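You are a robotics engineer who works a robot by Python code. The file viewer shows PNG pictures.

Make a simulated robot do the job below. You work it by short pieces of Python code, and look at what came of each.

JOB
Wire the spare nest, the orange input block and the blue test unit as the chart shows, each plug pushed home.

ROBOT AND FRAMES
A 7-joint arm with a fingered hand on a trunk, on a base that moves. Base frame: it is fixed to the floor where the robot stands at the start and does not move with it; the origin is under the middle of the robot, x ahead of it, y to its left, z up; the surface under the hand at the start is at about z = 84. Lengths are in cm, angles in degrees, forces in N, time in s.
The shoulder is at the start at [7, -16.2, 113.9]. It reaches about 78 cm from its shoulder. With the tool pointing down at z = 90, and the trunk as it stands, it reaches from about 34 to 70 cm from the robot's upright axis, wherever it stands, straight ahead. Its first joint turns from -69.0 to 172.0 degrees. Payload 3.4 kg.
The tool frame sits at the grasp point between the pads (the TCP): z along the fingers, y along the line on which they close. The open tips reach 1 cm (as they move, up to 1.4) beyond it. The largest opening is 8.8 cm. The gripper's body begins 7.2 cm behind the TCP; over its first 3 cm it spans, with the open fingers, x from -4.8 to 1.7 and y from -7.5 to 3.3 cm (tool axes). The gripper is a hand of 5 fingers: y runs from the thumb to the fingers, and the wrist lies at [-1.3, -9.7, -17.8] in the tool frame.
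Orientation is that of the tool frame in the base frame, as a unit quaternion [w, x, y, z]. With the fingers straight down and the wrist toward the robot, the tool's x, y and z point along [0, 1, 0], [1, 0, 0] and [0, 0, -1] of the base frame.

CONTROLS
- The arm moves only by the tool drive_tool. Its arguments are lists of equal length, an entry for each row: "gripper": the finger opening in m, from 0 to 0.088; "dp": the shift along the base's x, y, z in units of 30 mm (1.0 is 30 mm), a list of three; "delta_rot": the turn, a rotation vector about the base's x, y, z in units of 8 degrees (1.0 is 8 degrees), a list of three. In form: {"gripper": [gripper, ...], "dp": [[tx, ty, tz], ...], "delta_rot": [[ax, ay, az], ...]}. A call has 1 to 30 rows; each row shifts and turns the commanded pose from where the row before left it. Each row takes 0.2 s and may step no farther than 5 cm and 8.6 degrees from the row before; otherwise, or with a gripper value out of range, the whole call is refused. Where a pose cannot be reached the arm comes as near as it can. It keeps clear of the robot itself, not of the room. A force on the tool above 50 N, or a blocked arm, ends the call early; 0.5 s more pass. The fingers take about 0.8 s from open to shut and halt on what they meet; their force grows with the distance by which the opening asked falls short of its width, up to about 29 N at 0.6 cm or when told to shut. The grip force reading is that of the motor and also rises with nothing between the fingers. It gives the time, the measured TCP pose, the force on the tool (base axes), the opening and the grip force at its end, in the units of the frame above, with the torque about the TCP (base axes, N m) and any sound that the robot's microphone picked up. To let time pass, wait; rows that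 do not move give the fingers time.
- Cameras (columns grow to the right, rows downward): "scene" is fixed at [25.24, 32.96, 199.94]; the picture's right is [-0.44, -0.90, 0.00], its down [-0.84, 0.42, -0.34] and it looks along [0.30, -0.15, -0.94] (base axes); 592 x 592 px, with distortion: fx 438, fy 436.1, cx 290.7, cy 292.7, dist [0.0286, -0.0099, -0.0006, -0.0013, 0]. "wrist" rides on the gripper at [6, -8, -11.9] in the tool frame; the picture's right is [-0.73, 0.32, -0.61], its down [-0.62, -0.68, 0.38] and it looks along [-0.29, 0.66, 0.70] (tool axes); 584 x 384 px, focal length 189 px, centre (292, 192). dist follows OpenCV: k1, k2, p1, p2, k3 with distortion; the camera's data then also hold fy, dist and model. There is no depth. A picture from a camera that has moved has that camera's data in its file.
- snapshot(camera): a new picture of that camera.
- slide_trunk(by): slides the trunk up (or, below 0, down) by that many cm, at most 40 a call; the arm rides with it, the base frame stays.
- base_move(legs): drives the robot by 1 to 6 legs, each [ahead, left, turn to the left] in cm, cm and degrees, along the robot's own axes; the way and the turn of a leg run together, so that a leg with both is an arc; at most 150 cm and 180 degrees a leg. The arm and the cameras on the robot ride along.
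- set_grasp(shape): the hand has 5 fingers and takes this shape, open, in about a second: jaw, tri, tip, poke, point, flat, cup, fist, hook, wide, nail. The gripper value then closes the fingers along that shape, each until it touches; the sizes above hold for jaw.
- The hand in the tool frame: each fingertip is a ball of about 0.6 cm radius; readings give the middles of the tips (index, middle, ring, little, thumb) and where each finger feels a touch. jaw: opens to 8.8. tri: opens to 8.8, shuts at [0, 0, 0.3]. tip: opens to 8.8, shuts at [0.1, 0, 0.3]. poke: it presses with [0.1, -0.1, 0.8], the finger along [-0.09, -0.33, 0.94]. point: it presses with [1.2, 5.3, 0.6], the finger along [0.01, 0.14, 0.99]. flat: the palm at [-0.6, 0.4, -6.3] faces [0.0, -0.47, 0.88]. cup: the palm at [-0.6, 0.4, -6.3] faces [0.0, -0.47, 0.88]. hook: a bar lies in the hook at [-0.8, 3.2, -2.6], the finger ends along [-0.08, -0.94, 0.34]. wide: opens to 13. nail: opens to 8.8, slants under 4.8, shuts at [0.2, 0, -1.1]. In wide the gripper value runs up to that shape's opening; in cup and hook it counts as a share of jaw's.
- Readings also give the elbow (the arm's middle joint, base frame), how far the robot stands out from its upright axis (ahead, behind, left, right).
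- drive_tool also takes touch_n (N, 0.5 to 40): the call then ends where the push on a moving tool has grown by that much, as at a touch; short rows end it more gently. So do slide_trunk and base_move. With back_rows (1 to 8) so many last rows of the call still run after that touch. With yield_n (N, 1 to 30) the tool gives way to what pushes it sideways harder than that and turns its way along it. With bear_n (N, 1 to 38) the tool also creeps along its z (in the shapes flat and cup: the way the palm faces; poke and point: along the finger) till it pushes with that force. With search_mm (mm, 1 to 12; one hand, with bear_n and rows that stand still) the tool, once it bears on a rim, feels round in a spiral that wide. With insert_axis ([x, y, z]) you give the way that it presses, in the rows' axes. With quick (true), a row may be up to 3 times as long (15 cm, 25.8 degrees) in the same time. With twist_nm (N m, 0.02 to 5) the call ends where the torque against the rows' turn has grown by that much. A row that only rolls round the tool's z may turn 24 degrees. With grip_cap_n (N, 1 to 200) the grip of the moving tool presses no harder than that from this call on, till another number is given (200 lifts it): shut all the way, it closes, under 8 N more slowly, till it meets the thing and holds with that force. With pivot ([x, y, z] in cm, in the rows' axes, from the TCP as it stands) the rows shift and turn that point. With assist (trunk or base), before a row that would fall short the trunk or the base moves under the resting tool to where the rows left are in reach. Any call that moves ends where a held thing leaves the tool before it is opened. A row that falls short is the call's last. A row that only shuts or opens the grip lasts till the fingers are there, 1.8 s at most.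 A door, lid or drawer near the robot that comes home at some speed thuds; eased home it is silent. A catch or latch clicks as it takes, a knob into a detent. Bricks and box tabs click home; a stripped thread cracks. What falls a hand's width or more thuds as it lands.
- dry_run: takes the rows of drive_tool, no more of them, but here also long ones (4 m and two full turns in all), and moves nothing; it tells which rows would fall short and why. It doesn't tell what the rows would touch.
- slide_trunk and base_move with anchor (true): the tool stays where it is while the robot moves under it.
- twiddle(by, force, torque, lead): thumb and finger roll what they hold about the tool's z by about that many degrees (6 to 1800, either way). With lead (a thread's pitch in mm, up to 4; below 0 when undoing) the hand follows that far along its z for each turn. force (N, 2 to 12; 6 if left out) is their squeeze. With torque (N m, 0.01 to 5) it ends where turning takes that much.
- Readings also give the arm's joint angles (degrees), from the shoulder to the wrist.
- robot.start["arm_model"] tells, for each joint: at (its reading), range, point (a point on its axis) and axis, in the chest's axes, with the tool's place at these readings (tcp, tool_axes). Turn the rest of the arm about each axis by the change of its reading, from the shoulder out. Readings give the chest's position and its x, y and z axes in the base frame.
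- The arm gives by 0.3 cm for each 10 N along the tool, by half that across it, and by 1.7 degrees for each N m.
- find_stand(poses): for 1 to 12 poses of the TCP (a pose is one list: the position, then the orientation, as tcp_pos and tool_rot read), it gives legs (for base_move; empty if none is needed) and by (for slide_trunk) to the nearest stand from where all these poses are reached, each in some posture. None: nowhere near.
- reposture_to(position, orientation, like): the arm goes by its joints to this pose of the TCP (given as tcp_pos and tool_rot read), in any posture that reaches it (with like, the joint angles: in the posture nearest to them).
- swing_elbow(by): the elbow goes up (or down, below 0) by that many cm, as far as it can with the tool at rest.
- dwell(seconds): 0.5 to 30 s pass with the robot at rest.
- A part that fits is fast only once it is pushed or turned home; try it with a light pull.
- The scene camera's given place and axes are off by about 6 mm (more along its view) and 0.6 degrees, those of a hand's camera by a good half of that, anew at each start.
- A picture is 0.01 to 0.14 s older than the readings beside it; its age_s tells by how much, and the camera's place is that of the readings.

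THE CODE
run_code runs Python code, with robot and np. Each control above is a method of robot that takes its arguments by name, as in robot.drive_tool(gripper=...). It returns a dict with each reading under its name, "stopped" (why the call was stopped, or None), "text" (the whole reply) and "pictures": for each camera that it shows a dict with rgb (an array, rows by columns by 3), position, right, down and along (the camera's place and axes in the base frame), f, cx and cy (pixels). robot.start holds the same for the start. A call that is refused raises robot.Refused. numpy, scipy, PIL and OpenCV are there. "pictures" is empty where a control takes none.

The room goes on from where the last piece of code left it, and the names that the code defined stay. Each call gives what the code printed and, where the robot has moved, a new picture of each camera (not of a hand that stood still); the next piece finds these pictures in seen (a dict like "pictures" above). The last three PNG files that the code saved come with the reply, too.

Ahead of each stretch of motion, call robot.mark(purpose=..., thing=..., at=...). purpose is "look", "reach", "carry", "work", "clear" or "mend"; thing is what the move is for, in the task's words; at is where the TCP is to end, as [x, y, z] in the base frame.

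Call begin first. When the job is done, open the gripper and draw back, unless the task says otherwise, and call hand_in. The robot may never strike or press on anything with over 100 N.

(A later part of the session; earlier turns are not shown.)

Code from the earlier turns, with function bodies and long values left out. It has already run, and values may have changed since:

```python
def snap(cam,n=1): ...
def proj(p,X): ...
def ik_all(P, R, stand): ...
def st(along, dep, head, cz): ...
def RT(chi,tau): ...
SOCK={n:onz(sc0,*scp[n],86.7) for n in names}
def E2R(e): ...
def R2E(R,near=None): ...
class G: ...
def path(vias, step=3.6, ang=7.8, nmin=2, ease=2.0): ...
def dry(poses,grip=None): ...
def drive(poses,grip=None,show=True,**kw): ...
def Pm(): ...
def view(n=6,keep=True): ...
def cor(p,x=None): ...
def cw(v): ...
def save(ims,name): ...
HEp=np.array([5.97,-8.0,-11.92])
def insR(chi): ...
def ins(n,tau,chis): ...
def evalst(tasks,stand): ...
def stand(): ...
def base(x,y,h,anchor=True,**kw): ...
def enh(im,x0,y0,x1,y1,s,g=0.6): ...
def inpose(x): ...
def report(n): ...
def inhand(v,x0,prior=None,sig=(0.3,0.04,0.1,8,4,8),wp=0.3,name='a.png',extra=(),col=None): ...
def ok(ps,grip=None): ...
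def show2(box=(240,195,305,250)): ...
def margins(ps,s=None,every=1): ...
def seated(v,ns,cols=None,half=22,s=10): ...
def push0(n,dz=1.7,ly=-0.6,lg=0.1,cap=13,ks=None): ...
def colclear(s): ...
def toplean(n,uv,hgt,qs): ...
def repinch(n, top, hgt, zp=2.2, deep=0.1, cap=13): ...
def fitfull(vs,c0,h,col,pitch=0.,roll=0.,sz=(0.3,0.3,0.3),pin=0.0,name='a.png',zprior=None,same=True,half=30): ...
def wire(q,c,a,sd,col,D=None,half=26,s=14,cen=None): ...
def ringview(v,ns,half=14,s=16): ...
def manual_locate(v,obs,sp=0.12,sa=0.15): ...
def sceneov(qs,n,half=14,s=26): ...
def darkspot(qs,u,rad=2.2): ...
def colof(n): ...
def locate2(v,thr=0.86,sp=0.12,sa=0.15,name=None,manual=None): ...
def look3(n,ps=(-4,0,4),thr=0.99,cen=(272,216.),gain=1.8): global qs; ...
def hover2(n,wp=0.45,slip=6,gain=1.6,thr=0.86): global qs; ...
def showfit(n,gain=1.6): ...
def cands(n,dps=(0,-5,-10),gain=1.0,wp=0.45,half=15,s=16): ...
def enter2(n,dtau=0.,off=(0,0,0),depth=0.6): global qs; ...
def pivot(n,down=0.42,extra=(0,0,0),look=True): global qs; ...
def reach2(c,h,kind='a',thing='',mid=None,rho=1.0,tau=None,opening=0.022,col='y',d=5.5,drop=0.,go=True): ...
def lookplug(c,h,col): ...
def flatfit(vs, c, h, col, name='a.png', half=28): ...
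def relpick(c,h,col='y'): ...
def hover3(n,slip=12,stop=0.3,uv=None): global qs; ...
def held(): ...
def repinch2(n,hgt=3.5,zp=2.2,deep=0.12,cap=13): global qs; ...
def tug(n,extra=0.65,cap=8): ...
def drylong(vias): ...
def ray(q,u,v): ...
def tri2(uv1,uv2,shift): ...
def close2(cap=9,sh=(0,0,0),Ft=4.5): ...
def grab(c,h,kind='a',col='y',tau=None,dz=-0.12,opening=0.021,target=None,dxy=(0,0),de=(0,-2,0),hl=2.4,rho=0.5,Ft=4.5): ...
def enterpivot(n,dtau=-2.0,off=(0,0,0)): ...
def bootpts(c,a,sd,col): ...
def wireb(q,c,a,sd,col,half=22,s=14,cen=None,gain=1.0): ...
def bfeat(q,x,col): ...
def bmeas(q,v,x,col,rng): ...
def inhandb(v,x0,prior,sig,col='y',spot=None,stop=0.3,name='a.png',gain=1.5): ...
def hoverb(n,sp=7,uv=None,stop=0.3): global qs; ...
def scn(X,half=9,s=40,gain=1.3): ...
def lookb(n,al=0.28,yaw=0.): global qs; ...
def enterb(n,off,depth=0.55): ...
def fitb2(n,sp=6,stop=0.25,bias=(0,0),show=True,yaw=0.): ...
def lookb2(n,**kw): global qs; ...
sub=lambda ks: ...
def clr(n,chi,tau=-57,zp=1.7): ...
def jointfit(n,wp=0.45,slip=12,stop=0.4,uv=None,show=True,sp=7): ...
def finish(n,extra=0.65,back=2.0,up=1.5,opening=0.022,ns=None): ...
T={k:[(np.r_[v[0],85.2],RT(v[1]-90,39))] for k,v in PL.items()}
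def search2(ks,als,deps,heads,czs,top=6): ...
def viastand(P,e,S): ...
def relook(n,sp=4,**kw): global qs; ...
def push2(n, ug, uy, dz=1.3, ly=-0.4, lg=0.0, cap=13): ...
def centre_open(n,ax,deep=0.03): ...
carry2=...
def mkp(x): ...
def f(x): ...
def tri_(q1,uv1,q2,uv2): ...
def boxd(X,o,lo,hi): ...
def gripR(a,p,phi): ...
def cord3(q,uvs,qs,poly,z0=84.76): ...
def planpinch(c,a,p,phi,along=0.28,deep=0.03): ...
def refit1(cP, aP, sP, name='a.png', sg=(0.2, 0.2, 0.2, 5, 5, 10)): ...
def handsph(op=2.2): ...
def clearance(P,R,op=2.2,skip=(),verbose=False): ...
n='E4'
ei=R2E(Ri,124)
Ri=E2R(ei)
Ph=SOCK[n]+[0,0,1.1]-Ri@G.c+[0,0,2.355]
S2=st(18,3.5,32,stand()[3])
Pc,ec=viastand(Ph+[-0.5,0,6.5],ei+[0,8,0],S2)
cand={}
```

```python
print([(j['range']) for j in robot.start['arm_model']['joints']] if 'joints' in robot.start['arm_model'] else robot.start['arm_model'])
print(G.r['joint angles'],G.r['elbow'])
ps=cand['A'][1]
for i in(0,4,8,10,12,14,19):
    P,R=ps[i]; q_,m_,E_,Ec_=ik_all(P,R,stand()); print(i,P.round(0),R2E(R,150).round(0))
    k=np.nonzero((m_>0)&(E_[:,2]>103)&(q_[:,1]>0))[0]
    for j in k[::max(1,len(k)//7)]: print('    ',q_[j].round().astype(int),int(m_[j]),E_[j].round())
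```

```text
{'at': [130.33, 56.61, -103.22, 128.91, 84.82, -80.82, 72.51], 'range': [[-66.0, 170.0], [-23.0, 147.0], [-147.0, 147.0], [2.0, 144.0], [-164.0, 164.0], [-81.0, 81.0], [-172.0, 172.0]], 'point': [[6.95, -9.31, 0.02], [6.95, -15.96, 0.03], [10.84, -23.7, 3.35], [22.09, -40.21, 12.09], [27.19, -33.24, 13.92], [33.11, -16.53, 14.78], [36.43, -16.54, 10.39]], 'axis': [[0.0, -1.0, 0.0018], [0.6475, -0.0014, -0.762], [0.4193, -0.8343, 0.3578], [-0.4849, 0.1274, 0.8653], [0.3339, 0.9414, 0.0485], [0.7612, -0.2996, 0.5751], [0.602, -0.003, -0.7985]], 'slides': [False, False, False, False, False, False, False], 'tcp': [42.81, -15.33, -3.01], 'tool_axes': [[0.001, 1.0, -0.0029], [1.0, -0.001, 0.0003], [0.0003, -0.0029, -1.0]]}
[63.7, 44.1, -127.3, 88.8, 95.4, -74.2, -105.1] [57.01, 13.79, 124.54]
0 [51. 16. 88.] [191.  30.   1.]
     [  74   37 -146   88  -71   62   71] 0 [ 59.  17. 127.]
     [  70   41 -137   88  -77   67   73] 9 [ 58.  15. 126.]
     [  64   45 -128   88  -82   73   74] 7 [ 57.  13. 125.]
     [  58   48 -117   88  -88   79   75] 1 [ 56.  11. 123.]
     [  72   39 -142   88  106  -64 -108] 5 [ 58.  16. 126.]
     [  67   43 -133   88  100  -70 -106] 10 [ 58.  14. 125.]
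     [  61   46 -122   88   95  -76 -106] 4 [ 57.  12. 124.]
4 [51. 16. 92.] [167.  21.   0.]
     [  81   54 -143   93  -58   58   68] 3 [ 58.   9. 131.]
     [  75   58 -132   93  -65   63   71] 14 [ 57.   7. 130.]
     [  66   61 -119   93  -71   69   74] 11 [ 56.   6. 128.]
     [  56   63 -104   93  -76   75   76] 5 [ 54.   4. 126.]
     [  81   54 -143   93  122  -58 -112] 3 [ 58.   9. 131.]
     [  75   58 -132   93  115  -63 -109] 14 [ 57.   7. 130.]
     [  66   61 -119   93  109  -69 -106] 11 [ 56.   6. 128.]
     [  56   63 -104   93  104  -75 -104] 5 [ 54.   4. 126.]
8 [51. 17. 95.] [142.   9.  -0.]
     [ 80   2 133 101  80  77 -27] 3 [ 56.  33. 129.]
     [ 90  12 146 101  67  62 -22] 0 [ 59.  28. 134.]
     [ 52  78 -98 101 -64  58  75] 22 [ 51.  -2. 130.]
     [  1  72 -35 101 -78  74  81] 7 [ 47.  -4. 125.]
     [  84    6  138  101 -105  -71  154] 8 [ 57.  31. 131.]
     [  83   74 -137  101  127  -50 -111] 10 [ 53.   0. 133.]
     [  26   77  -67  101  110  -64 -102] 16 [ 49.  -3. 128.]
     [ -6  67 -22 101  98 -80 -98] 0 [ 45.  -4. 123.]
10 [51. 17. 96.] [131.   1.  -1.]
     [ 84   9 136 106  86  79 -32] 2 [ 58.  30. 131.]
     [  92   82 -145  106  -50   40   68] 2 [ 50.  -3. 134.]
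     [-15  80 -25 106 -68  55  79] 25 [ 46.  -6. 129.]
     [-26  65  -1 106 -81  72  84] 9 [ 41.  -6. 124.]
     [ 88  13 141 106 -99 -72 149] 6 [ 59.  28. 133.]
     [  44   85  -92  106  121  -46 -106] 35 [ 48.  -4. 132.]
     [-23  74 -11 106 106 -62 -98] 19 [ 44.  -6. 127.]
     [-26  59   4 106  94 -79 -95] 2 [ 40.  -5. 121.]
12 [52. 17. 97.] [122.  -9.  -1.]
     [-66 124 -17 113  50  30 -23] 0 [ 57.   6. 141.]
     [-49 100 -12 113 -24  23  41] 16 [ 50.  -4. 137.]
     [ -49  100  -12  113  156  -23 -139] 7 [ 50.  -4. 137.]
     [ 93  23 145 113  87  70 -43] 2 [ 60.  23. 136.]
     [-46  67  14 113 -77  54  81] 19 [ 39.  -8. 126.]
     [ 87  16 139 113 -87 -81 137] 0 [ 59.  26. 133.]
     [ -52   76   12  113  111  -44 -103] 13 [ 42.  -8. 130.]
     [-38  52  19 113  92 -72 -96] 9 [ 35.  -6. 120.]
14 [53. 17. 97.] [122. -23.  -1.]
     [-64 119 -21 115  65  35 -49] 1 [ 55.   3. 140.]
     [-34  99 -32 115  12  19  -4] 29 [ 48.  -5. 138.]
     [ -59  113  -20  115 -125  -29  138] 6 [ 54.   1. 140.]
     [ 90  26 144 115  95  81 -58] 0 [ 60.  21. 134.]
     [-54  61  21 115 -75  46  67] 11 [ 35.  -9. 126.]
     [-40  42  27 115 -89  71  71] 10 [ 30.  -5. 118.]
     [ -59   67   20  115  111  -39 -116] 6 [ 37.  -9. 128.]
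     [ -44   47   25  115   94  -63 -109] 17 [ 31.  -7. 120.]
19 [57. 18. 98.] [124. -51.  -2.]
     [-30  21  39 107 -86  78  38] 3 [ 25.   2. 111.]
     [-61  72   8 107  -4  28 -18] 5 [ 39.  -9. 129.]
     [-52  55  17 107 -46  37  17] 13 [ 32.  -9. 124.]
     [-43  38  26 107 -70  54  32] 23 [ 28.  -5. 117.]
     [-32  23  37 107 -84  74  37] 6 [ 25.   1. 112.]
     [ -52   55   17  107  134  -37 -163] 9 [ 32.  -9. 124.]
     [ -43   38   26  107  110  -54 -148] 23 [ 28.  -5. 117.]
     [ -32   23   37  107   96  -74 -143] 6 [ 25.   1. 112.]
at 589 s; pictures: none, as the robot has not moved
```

```python
cand={}
Ph_=Ph-(Pm()-G.P)
for k,vs in dict(A=[([50,16,93.],[168,12,0]),([48.5,15,97.],[135,-25,-1])],B=[([50,16,93.],[175,5,0]),([49,15,97.],[150,-32,-1])],C=[([49.5,16,93.5],[160,12,0]),([46.5,15,97.5],[120,-25,-1])],D=[([50.5,16,93.],[180,0,0]),([51.5,15,97.],[160,-40,-1])]).items():
    V=[(np.array(p),np.array(e,float)) for p,e in vs]
    ps=path(V+[(Pc,ec)],step=2.5,ang=7); print(k,'to stand-2 pose',min(clearance(P,R,1.3) for P,R in ps)); cand[k]=(ok(ps,0),ps)
    ps=path(V+[(np.array([56,9,97.5]),np.array([122,-46,-2.])),(Ph_+[0,0,3],ei+[-2,2,0]),(Ph_,ei+[-2,0,0])],step=2.5,ang=7); print(k,'direct'); cand[k+'d']=(ok(ps,0),ps)
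```

```text
A to stand-2 pose 1.26
18 rows: would fall short: row 15, 16, 17, 18 (row 15: joint 3, 7 at its end (1 is at the shoulder); short by 1.8 cm and 6.0 degrees; another posture of the arm reaches the last pose; with assist the robot looks for a place from which the rows are in reach)
A direct
22 rows: would fall short: row 16, 17, 18, 19, 20, 21, 22 (row 16: joint 3, 7 at its end (1 is at the shoulder); short by 2.4 cm and 5.0 degrees; another posture of the arm reaches the last pose; with assist the robot looks for a place from which the rows are in reach)
B to stand-2 pose 1.26
18 rows: would fall short: row 14, 15, 16, 17 (row 14: joint 3, 7 at its end (1 is at the shoulder); short by 1.0 cm and 6.0 degrees; another posture of the arm reaches the last pose; with assist the robot looks for a place from which the rows are in reach)
B direct
22 rows: would fall short: row 14, 15, 16, 17, 18, 19, 20, 21, 22 (row 14: joint 3, 7 at its end (1 is at the shoulder); short by 1.3 cm and 7.0 degrees; another posture of the arm reaches the last pose; with assist the robot looks for a place from which the rows are in reach)
C to stand-2 pose 1.26
20 rows: would fall short: row 16, 17, 18, 19, 20 (row 16: joint 3, 7 at its end (1 is at the shoulder); short by 1.2 cm and 4.0 degrees; another posture of the arm reaches the last pose; with assist the robot looks for a place from which the rows are in reach)
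C direct
24 rows: would fall short: row 17, 18, 19, 20, 21, 22, 23, 24 (row 17: joint 3, 7 at its end (1 is at the shoulder); short by 1.2 cm and 2.0 degrees; another posture of the arm reaches the last pose; with assist the robot looks for a place from which the rows are in reach)
D to stand-2 pose 1.22
19 rows: would fall short: row 11 (row 11: joint 7 at its end (1 is at the shoulder); short by 0.3 cm and 3.0 degrees; another posture of the arm reaches the last pose; with assist the robot looks for a place from which the rows are in reach)
D direct
23 rows: would fall short: row 11, 22, 23 (row 11: joint 7 at its end (1 is at the shoulder); short by 0.2 cm and 3.0 degrees; another posture of the arm reaches the last pose; with assist the robot looks for a place from which the rows are in reach)
at 589 s; pictures: scene, wrist
```

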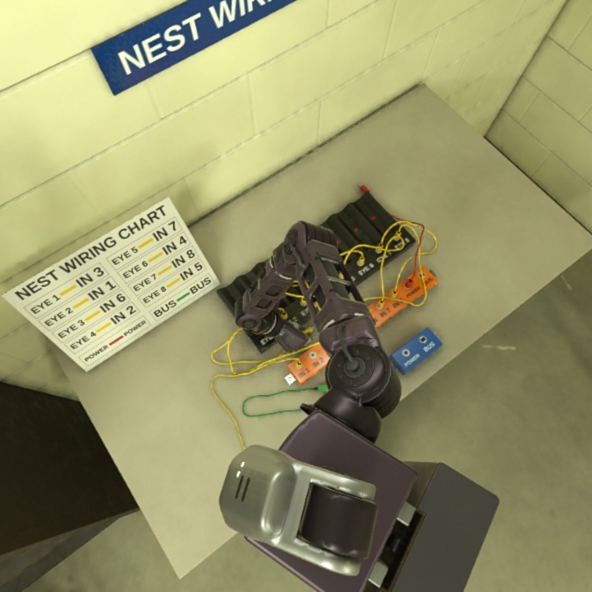

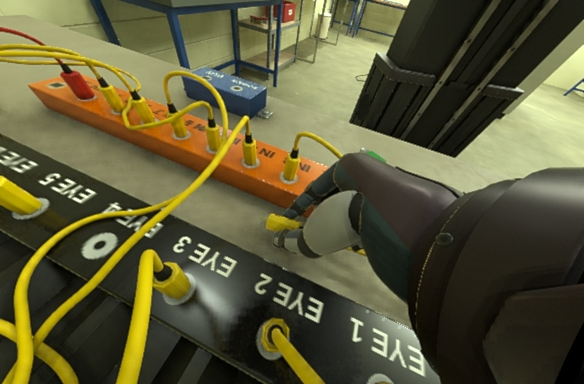

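```python
Pl=np.array([51,16,93.]); el=np.array([170,14,0.])
for al,hh in((18,32),(15,34),(12,36)):
    S2=st(al,3.5,hh,stand()[3])
    for nm,vs in dict(a=[([53,14,97],[140,-15,-1]),([57,9,97.5],[125,-42,-2])],b=[([52,14,97],[120,-10,-1]),([56,9,97.5],[116,-42,-2])],c=[([53,14,97],[155,-25,-1]),([57,9,97.5],[132,-48,-2])]).items():
        V=[(Pl,el),viastand(Pl,el,S2)]+[viastand(np.array(p,float),np.array(e,float),S2) for p,e in vs]+[viastand(Ph_+[0,0,3],ei+[0,2,0],S2),viastand(Ph_-[0,0,2.3],ei,S2)]
        P_,R_,e_=G.P,G.R,G.e; ps=path(V[:1],step=4,ease=0,nmin=1); G.P,G.e=V[0]; ps+=path(V[1:2],step=5,ease=0,nmin=1); G.P,G.e=V[1]; ps+=path(V[2:],step=3,ang=7.5,ease=0); G.P,G.R,G.e=P_,R_,e_
        print(al,hh,nm,end=' '); ok(ps,0)
```

```text
18 32 a 21 rows: would fall short: row 16 (row 16: joint 5 at its end (1 is at the shoulder); short by 0.6 cm and 3.0 degrees; another posture of the arm reaches the last pose; with assist the robot looks for a place from which the rows are in reach)
18 32 b 24 rows: every row is in reach
18 32 c 21 rows: would fall short: row 16 (row 16: joint 7 at its end (1 is at the shoulder); short by 1.4 cm and 6.0 degrees; another posture of the arm reaches the last pose; with assist the robot looks for a place from which the rows are in reach)
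15 34 a 21 rows: would fall short: row 16 (row 16: joint 5 at its end (1 is at the shoulder); short by 0.5 cm and 2.0 degrees; another posture of the arm reaches the last pose; with assist the robot looks for a place from which the rows are in reach)
15 34 b 24 rows: would fall short: row 18 (row 18: the arm can't take that pose from this posture; short by 0.5 cm and 2.0 degrees; another posture of the arm reaches the last pose; with assist the robot looks for a place from which the rows are in reach)
15 34 c 21 rows: would fall short: row 16 (row 16: joint 7 at its end (1 is at the shoulder); short by 1.1 cm and 5.0 degrees; another posture of the arm reaches the last pose; with assist the robot looks for a place from which the rows are in reach)
12 36 a 22 rows: would fall short: row 17 (row 17: the arm can't take that pose from this posture; short by 0.5 cm and 2.0 degrees; another posture of the arm reaches the last pose; with assist the robot looks for a place from which the rows are in reach)
12 36 b 25 rows: every row is in reach
12 36 c 22 rows: would fall short: row 17 (row 17: joint 7 at its end (1 is at the shoulder); short by 0.6 cm and 3.0 degrees; another posture of the arm reaches the last pose; with assist the robot looks for a place from which the rows are in reach)
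at 589 s; pictures: scene, wrist
```

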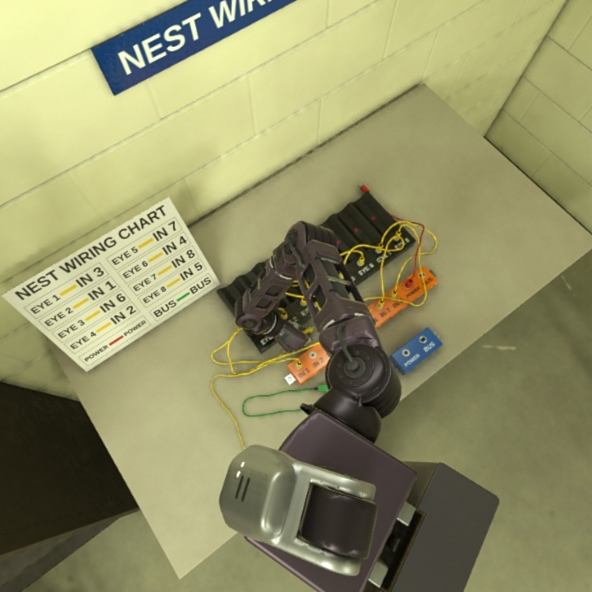

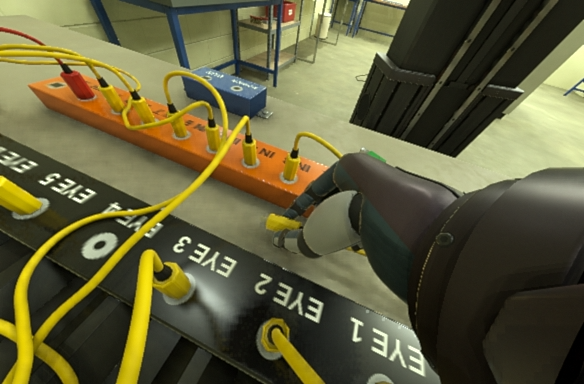

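```python
ps=path([(np.array([50.9,16.1,91.]),G.e+(el-G.e)*0.4),(Pl,el)],step=2.5,ang=7,ease=1.5); print([clearance(P,R,1.3) for P,R in ps])
robot.mark(purpose='carry',thing='yellow lead plug to EYE 4',at=Ph_.tolist())
r=drive(ps,0.0); print(held())
if held():
    S2=st(17.5,3.5,33,0); r=base(*S2[:3],anchor=True); print(held())
    cand={}
    for nm,vs in dict(b=[([52,14,97],[120,-10,-1]),([56,9,97.5],[116,-42,-2])],b2=[([52,14,97],[112,-8,-1]),([56,9,97.5],[110,-42,-2])],a=[([53,14,97],[130,-13,-1]),([57,9,97.5],[121,-42,-2])]).items():
        V=[(np.array(p,float),np.array(e,float)) for p,e in vs]+[(Ph_+[-0.2,0,3.2],ei+[-1,3,0]),(Ph_,ei)]
        ps=path(V,step=2.5,ang=6.5); print(nm,min(clearance(P,R,1.3) for P,R in ps),end=' '); cand[nm]=(ok(ps,0),ps)
    G.w=view(4); G.x,G.c,G.a,G.side,_=inhand(G.w,G.x,sig=(0.2,0.04,0.2,5.0,4,10),wp=0.3)
```

```text
[1.32, 2.51, 3.5, 4.32, 4.77, 4.83]
t 590.7 P [51.02 15.9  93.01] e [170.23  14.24   0.32] dP [ 0.02 -0.1   0.01] F [0.5, 0.5, 0.1] open 0.49 4.3 q [  68   66 -118   99  107  -67 -112] elb 129 cz 136.22 | touch: [[0.23, 0.58, 0.3], -, -, -, [-0.04, -0.63, 0.35]] / joints allow a turn about the tool's z of: [70.0, -90.0]
True
t 594.1 P [51.05 15.93 92.99] e [170.37  14.26   0.14] dP [0. 0. 0.] F [0.2, -0.3, -0.4] open 0.49 4.2 q [  69   49 -117   98  110  -64  -96] elb 127 cz 136.13 | touch: [[0.24, 0.6, 0.34], -, -, -, [0.04, -0.65, 0.33]]
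stand [ 17.1  16.8  33.  136.1] [16.72, 16.76, 33.1] None
True
b 1.6 20 rows: would fall short: row 13 (row 13: the arm can't take that pose from this posture; short by 0.5 cm and 2.0 degrees; another posture of the arm reaches the last pose; with assist the robot looks for a place from which the rows are in reach)
b2 1.6 22 rows: every row is in reach
a 1.6 18 rows: would fall short: row 12 (row 12: joint 5 at its end (1 is at the shoulder); short by 0.7 cm and 3.0 degrees; another posture of the arm reaches the last pose; with assist the robot looks for a place from which the rows are in reach)
in hand [ 0.13  0.02 -0.23 37.28 -0.02 17.2 ] sd [3.06 2.  ] cost 0.27 n 59 tip [ 2.16 -0.03  1.65]
at 594 s; pictures: scene, wrist, a.png
```

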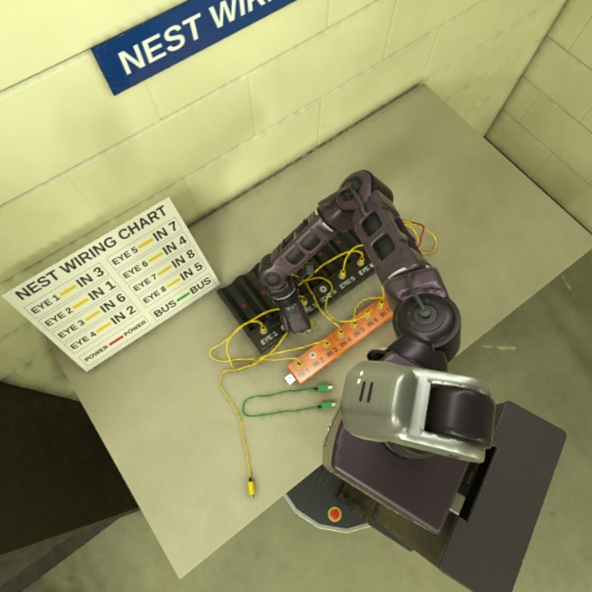

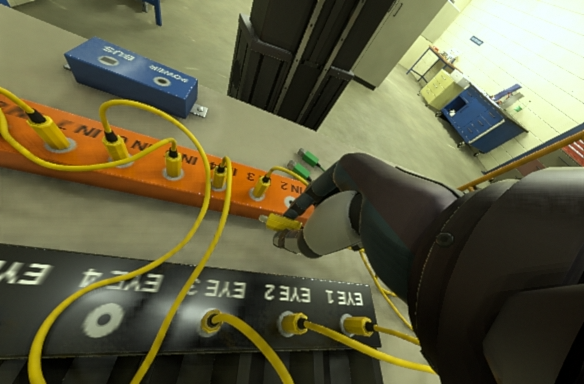

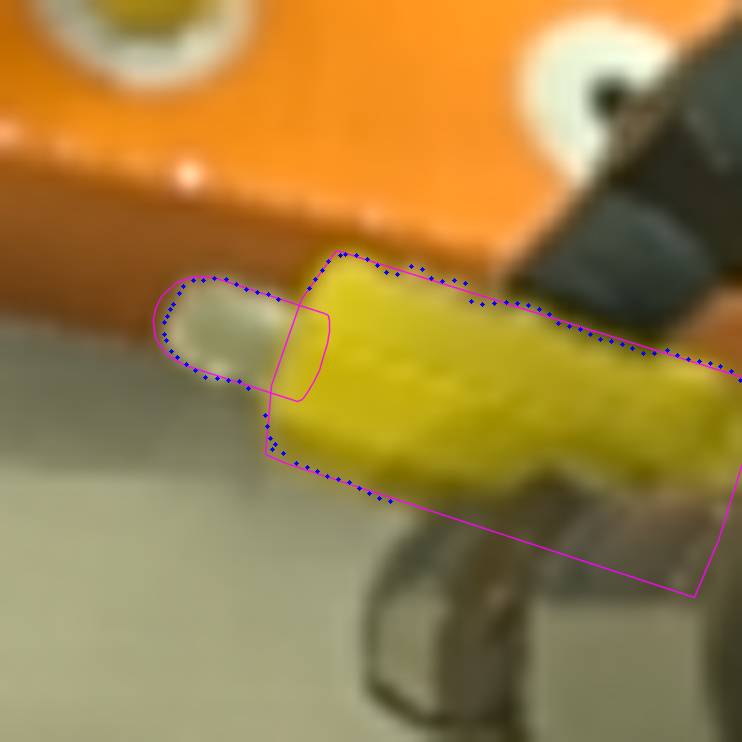

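```python
G.x0=G.x.copy(); drive(cand['b2'][1],0.0); print(held()); G.nospot=False
if held(): hover3(n,slip=5)
```

```text
t 599.6 P [59.25  6.09 91.04] e [124.07 -58.9   -2.2 ] dP [-0.03 -0.13 -0.06] F [0.2, 1.1, 0.0] open 0.45 4.8 q [  13   76  -89   89 -131  -48  110] elb 126 cz 136.39 | touch: [[0.07, 0.65, 0.3], -, -, -, [0.17, -0.66, 0.3]] / joints allow a turn about the tool's z of: [110.0, -40.0]
True
located by [] ['I5', 'I4', 'E5', 'E3', 'E2', 'I1', 'E1', 'I3'] dx [-0.03  0.07 -0.12 -0.09 -0.04 -0.  ] true-cmd [-0.15 -0.09 -0.18] true-read [-0.12  0.04 -0.12]
in hand [ 0.2  -0.01 -0.21 32.85 -2.45 25.44] sd [2.36 1.54] cost 0.43 n 62 tip [ 2.31 -0.18  1.55]
in hand [ 0.21 -0.02 -0.22 31.31 -3.55 25.2 ] sd [2.25 1.49] cost 0.43 n 63 tip [ 2.35 -0.23  1.49]
in hand [ 0.21 -0.01 -0.22 31.53 -3.54 25.14] sd [2.3  1.52] cost 0.43 n 63 tip [ 2.35 -0.23  1.49]
in hand [ 0.21 -0.02 -0.22 31.54 -3.57 24.46] sd [2.32 1.53] cost 0.44 n 63 tip [ 2.35 -0.23  1.49]
in hand [ 0.21 -0.01 -0.22 31.42 -3.57 24.71] sd [2.28 1.5 ] cost 0.43 n 63 tip [ 2.35 -0.23  1.49]
joint [ 0.25  0.01 -0.27 45.85  2.16 24.08] spot [327.06 284.69] res [0.29 0.62] sd 2.8050703044627365
top seen-model px [0.29 0.64]
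tip-socket [0.17 0.39 0.7 ] lean [ 9.69 11.76] camera z 91.6
at 600 s; pictures: scene, wrist, a.png
```

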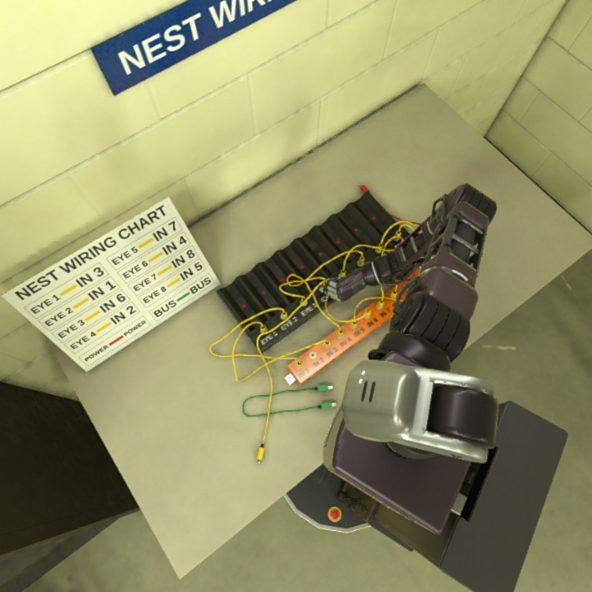

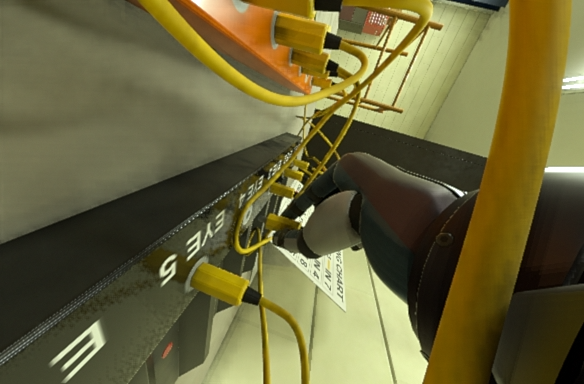

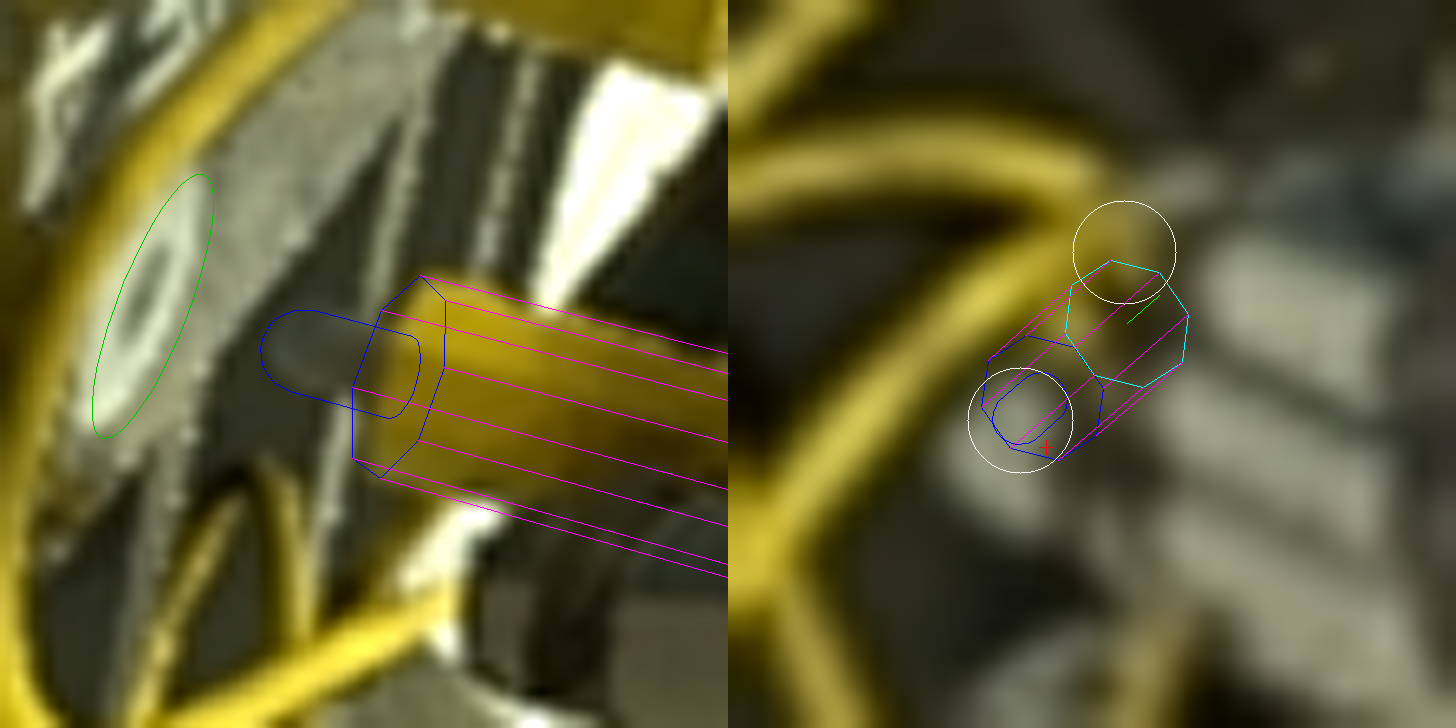

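```python
G.w=w=view(10); locate2(w); u0=proj(cw(w),SOCK[n]); locate2(w,manual={n:u0+np.array([-0.75,-0.7])}); G.bias=G.Pt-Pm(); qs=cor(snap('scene',10))
pr=G.x0.copy(); pr[3]=33
G.x,G.c,G.a,G.side,im=inhand(w,pr,prior=pr,sig=(0.1,0.04,0.06,6,3,8),wp=0.45,name=None); report(n)
im2,T_=scn(SOCK[n]+[0,0,4],10,37,1.5)
save([im,im2],'b.png')
cands(n,dps=(6,0,-6),gain=1.6)
```

```text
located by [] ['I5', 'I4', 'E5', 'E3', 'E2', 'I1', 'E1', 'I3'] dx [-0.03  0.07 -0.12 -0.09 -0.04 -0.  ] true-cmd [-0.15 -0.1  -0.18] true-read [-0.12  0.04 -0.12]
located by ['E4'] ['I5', 'I4', 'E5', 'E3', 'E2', 'I1', 'E1', 'I3'] dx [ 0.03  0.12 -0.14 -0.09 -0.01 -0.04] true-cmd [-0.13 -0.11 -0.1 ] true-read [-0.1   0.02 -0.04]
in hand [ 0.2  -0.02 -0.2  33.83 -1.76 26.4 ] sd [2.36 1.52] cost 0.43 n 62 tip [ 2.29 -0.16  1.59]
tip-socket [-0.1  -0.06  0.8 ] lean [2.06 1.97] camera z 91.7
in hand [ 0.41  0.01 -0.24 39.85 -0.84 26.55] sd [0.3  0.55] cost 0.38 n 66 tip [ 2.33 -0.09  1.93]
   tip [0.08 0.15 0.59] lean [6.52 6.06] top [1.09 0.81]
in hand [ 0.2  -0.01 -0.2  33.83 -1.66 28.65] sd [0.3  0.45] cost 0.42 n 63 tip [ 2.28 -0.15  1.6 ]
   tip [-0.09 -0.05  0.8 ] lean [2.   2.05] top [1.53 1.47]
in hand [ 0.24 -0.01 -0.21 27.83 -5.67 26.88] sd [0.3 0.5] cost 0.44 n 64 tip [ 2.44 -0.33  1.36]
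   tip [-0.23 -0.36  0.79] lean [-0.71 -4.61] top [2.19 1.37]
at 600 s; pictures: b.png, a.png
```

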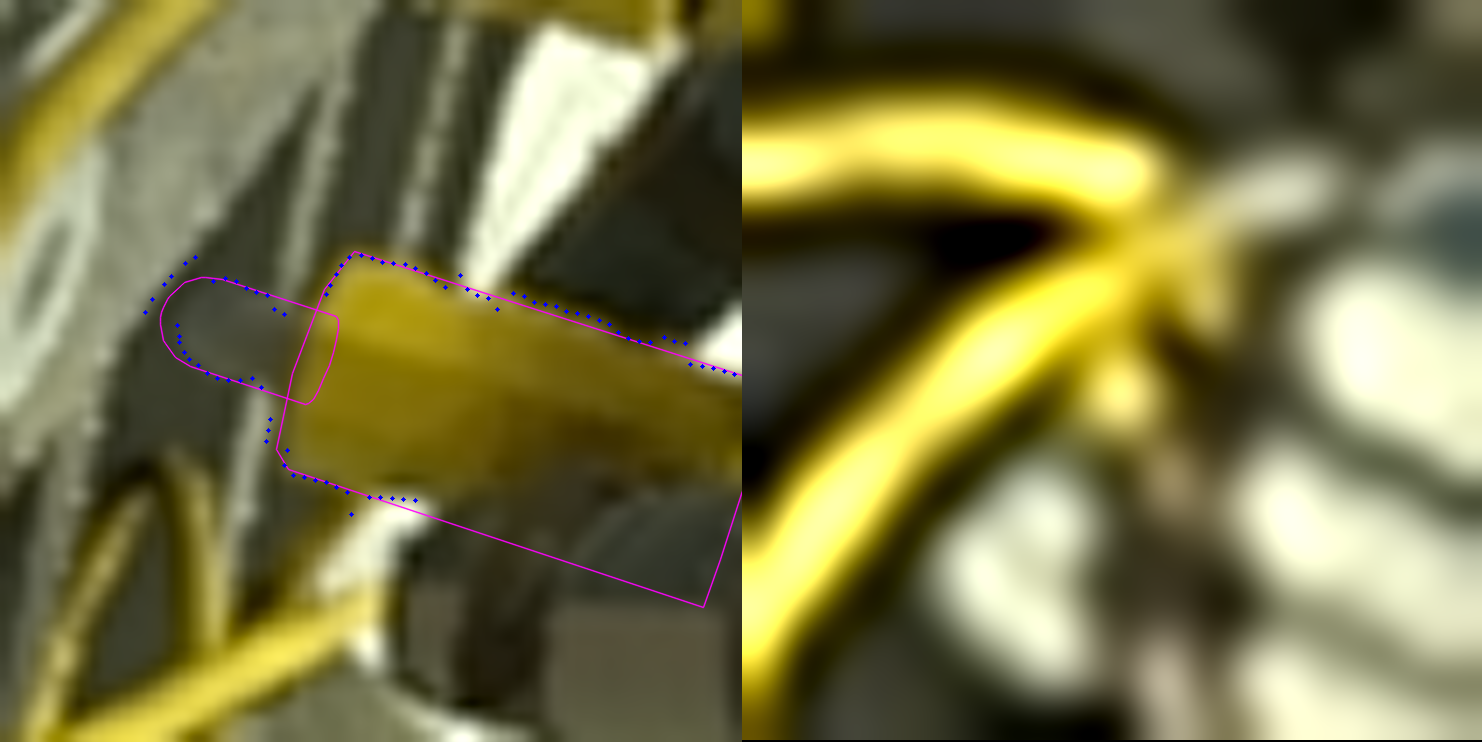

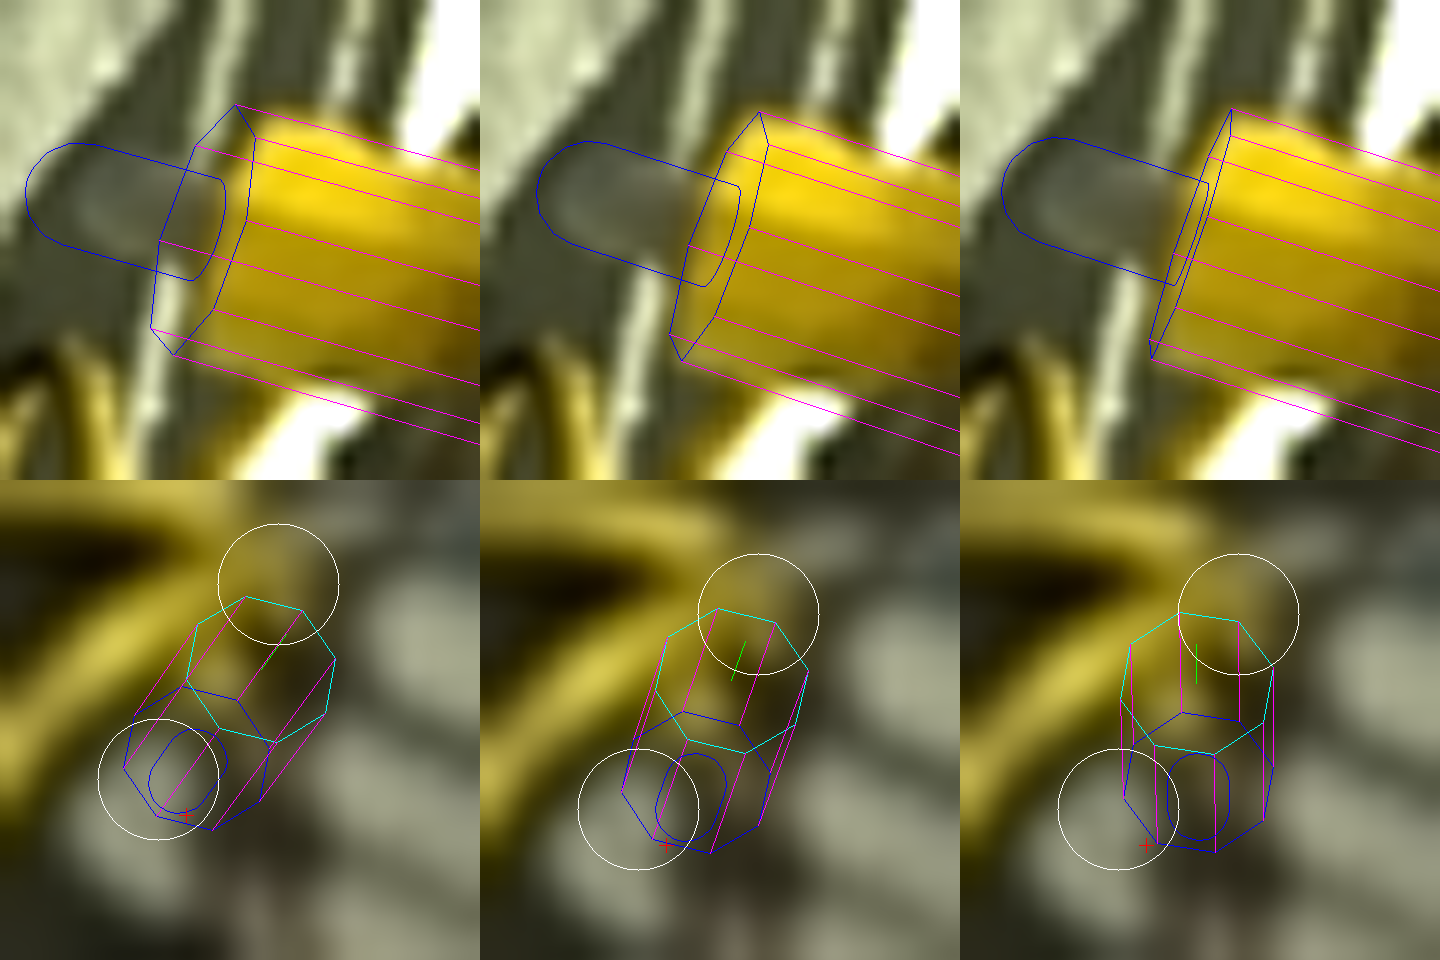

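```python
G.nospot=True; G.thing='yellow lead plug into EYE 4'
r=enter2(n,dtau=1.5); save([enh(G.w['rgb'],240,195,310,250,14,0.7)],'b.png')
```

```text
t 602.5 P [59.21  6.17 89.8 ] e [123.88 -57.53  -2.31] dP [0. 0. 0.] F [-0.7, 0.9, 2.3] open 0.28 4.3 q [  13   74  -90   87 -132  -48  113] elb 126 cz 136.39 | touch: [[0.06, 0.65, 0.32], -, -, -, [-0.12, -0.69, 0.35]] / joints allow a turn about the tool's z of: [110.0, -50.0] / stopped in row 10: the force on the tool changed by as much as was asked; the commanded pose now lies on the row's line, as far along as the tool got
STOPPED: stopped in row 10: the force on the tool changed by as much as was asked; the commanded pose now lies on the row's line, as far along as the tool got
 idx [0.08 0.99 0.38] touch [0.06 0.65 0.32] rel [-0.02 -0.34 -0.06] down -0.04; thumb [-0.1  -1.15  0.25] touch [-0.12 -0.69  0.35] rel [-0.02  0.46  0.1 ] down 0.02; []
tip at [-0.2  -0.02 -0.44]
pinch-socket: g -0.02 y 0.10 z 2.19 force g -0.1 y 1.1 z 2.3
located by [] ['I5', 'I4', 'E5', 'E3', 'E2', 'I1', 'E1'] dx [ 0.    0.01  0.05  0.02  0.   -0.  ] true-cmd [-0.03 -0.01  0.  ] true-read [-0.03 -0.01  0.  ]
joint [ 0.18 -0.03 -0.19 32.98 -1.04 28.75] spot None res [0. 0.] sd 2.8874667214302767
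top seen-model px [1.13 1.01]
tip-socket [-0.16 -0.03 -0.31] lean [-0.34  1.33] camera z 90.8
at 603 s; pictures: scene, wrist, a.png, b.png
```

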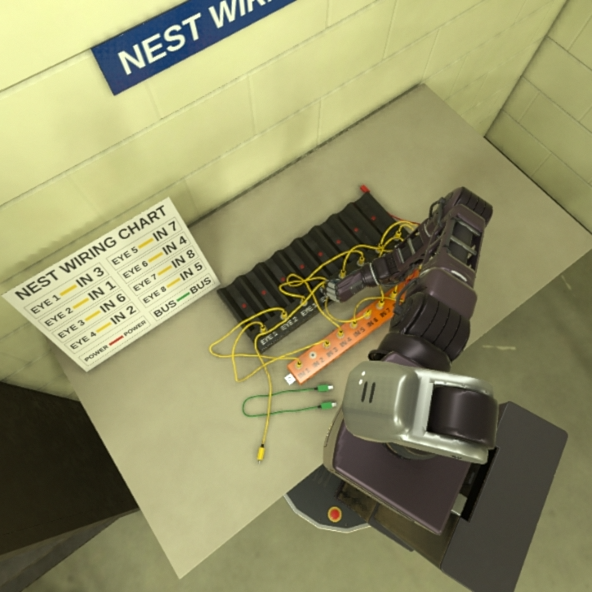

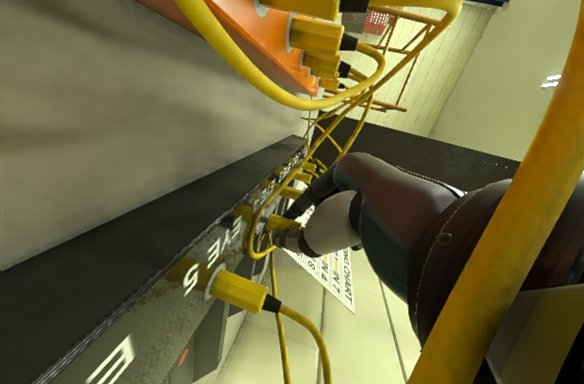

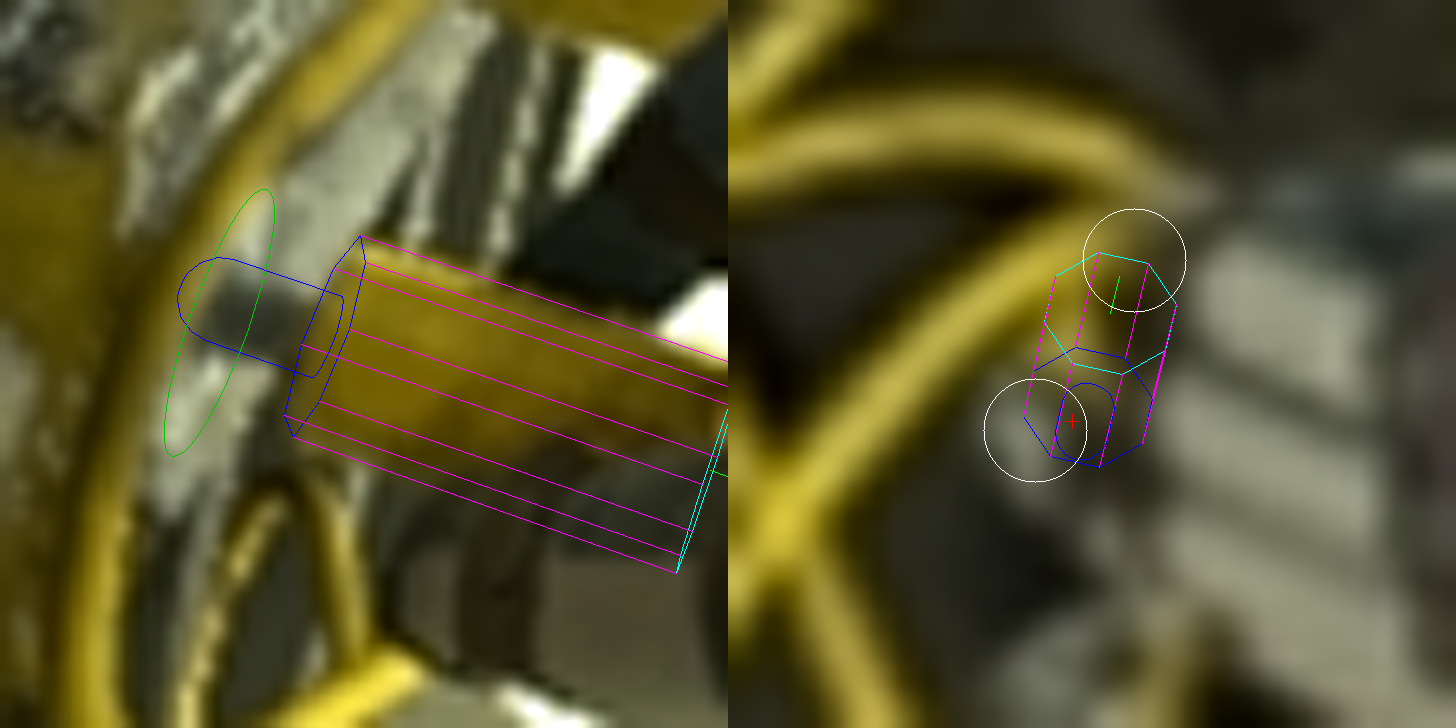

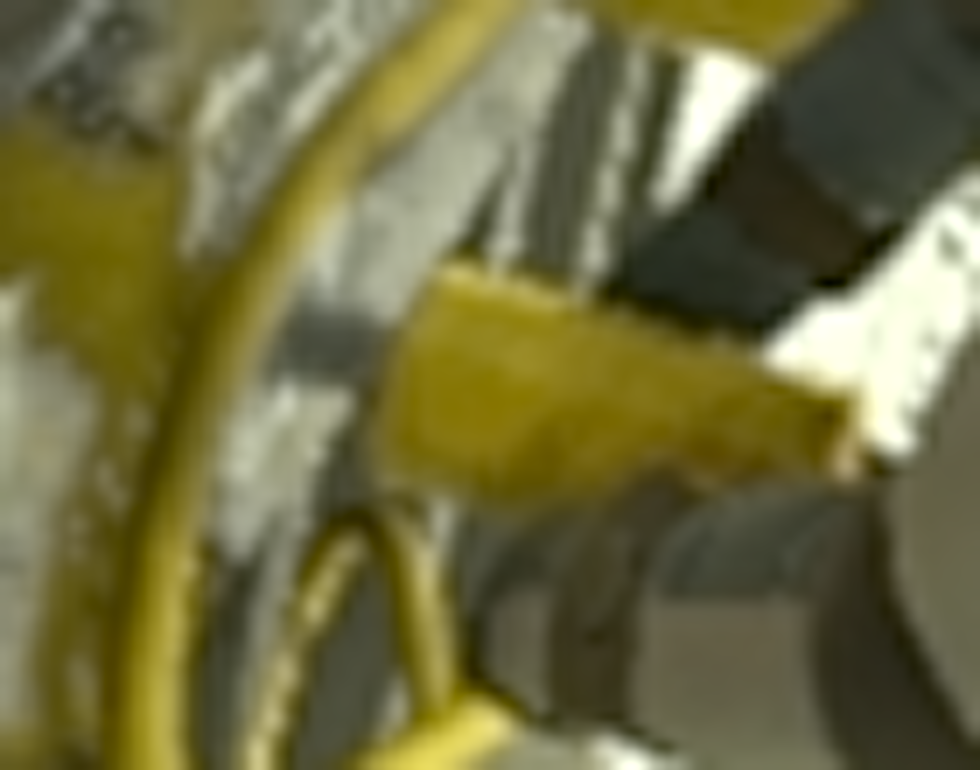

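```python
r=push2(n,0.03,-0.04,dz=1.5,ly=-0.42,lg=-0.08); print(G.snap); show2()
if G.snap: print(finish(n,extra=0.7))
```

```text
t 604.4 P [59.43  6.02 88.8 ] e [124.01 -58.06  -2.62] dP [0.01 0.26 0.5 ] F [-2.1, 4.2, 13.5] open 0.55 13.1 q [  13   72  -90   82 -133  -50  114] elb 124 cz 136.22 | touch: [[0.04, 0.9, 0.46], -, -, -, [-0.53, -0.36, 0.12]] / joints allow a turn about the tool's z of: [100.0, -90.0]
 idx [-0.02  1.21  0.39] touch [0.04 0.9  0.46] rel [ 0.06 -0.31  0.07] down 0.10; thumb [-0.47 -0.72  0.06] touch [-0.53 -0.36  0.12] rel [-0.06  0.36  0.06] down -0.04; []
pinch-socket: g 0.17 y 0.11 z 1.49 force g 0.6 y 4.7 z 13.5
False
at 604 s; pictures: scene, wrist, b.png
```

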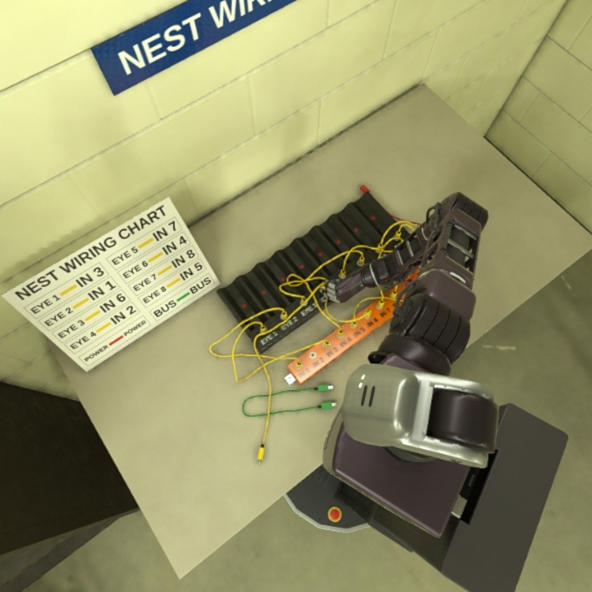

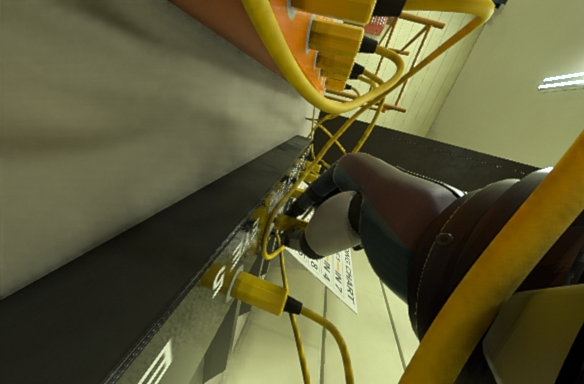

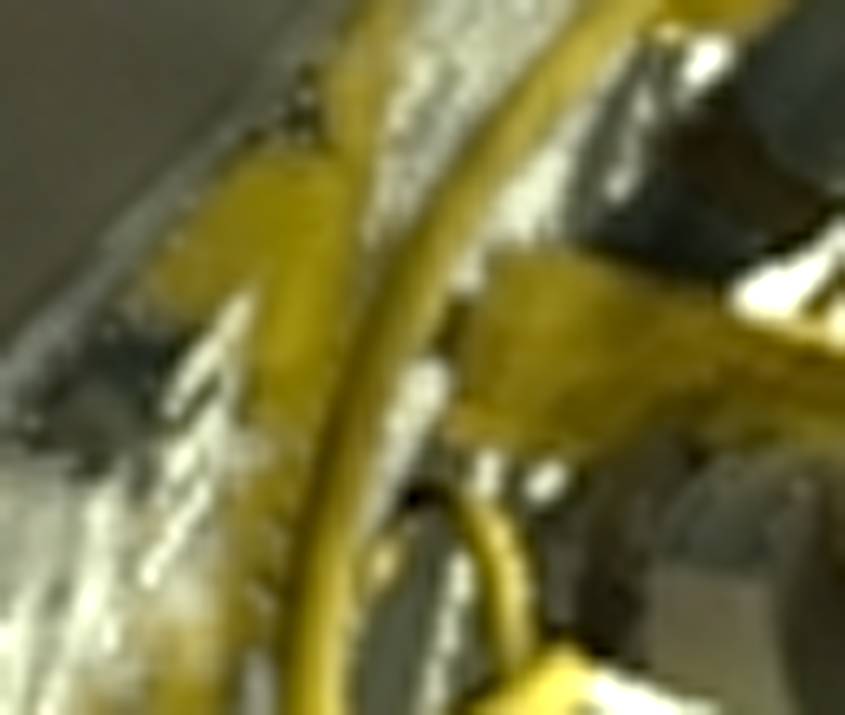

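```python
import inspect
robot.mark(purpose='work',thing=G.thing,at=(Pm()-[0,0,0.35]).tolist())
r=push0(n,dz=0.5,ly=-0.05,lg=-0.05,cap=17,ks=[(0,.3),(.25,.6),(.6,.9),(.9,1),(1,1),(1,1)])
print(G.snap, r['text'][:900])
w=view(4); save(seated(w,[n],half=18,s=12),'b.png')
```

```text
t 605.9 P [59.59  6.08 88.46] e [124.03 -58.14  -2.87] dP [0.18 0.39 0.66] F [-0.8, 5.5, 15.1] open 0.46 17.1 q [  13   71  -90   81 -133  -51  115] elb 124 cz 136.22 | touch: [[0.05, 0.99, 0.4], -, -, -, [-0.58, -0.31, 0.12]] / joints allow a turn about the tool's z of: [100.0, -90.0] / heard: snap
 idx [-0.02  1.21  0.39] touch [0.05 0.99 0.4 ] rel [ 0.07 -0.22  0.01] down 0.08; thumb [-0.52 -0.63  0.12] touch [-0.58 -0.31  0.12] rel [-0.06  0.32  0.  ] down -0.07; []
pinch-socket: g 0.37 y 0.11 z 1.16 force g 2.4 y 5.0 z 15.1
True t: 605.9
tcp_pos: [59.59, 6.08, 88.46]
tool_rot: [0.458, -0.244, 0.839, 0.163]
wrist_force: [-0.8, 5.5, 15.1]
torque: [0.1, 0.04, 0.04]
opening: 0.46
finger_force: 17.1
shape: tip
fingertips: [[-0.02, 1.21, 0.39], [-0.74, -0.28, -4.87], [-2.06, -0.34, -5.52], [-3.07, -0.28, -5.92], [-0.52, -0.63, 0.12]]
touch: [[0.05, 0.99, 0.4], -, -, -, [-0.58, -0.31, 0.12]]
joint angles: [13.1, 71.1, -90.1, 81.2, -133.3, -50.6, 114.7]
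elbow: [49.46, -15.3, 123.88]
joints allow a turn about the tool's z of: [100.0, -90.0]
trunk travel left (down, up): [-85.0, 9.0]
robot x, y, heading: [16.72, 16.77, 33.1]
stands out: [31.4, 26.1, 26.1, 51.2]
chest position: [16.75, 16.83, 136.22]
chest axes: [[0.8389, 0.5443, 0.0009], [-0.5443, 0.8389, 0.0002], [-0.0006, -0.0006, 1.0]]
heard: snap
at 606 s; pictures: scene, wrist, b.png
```

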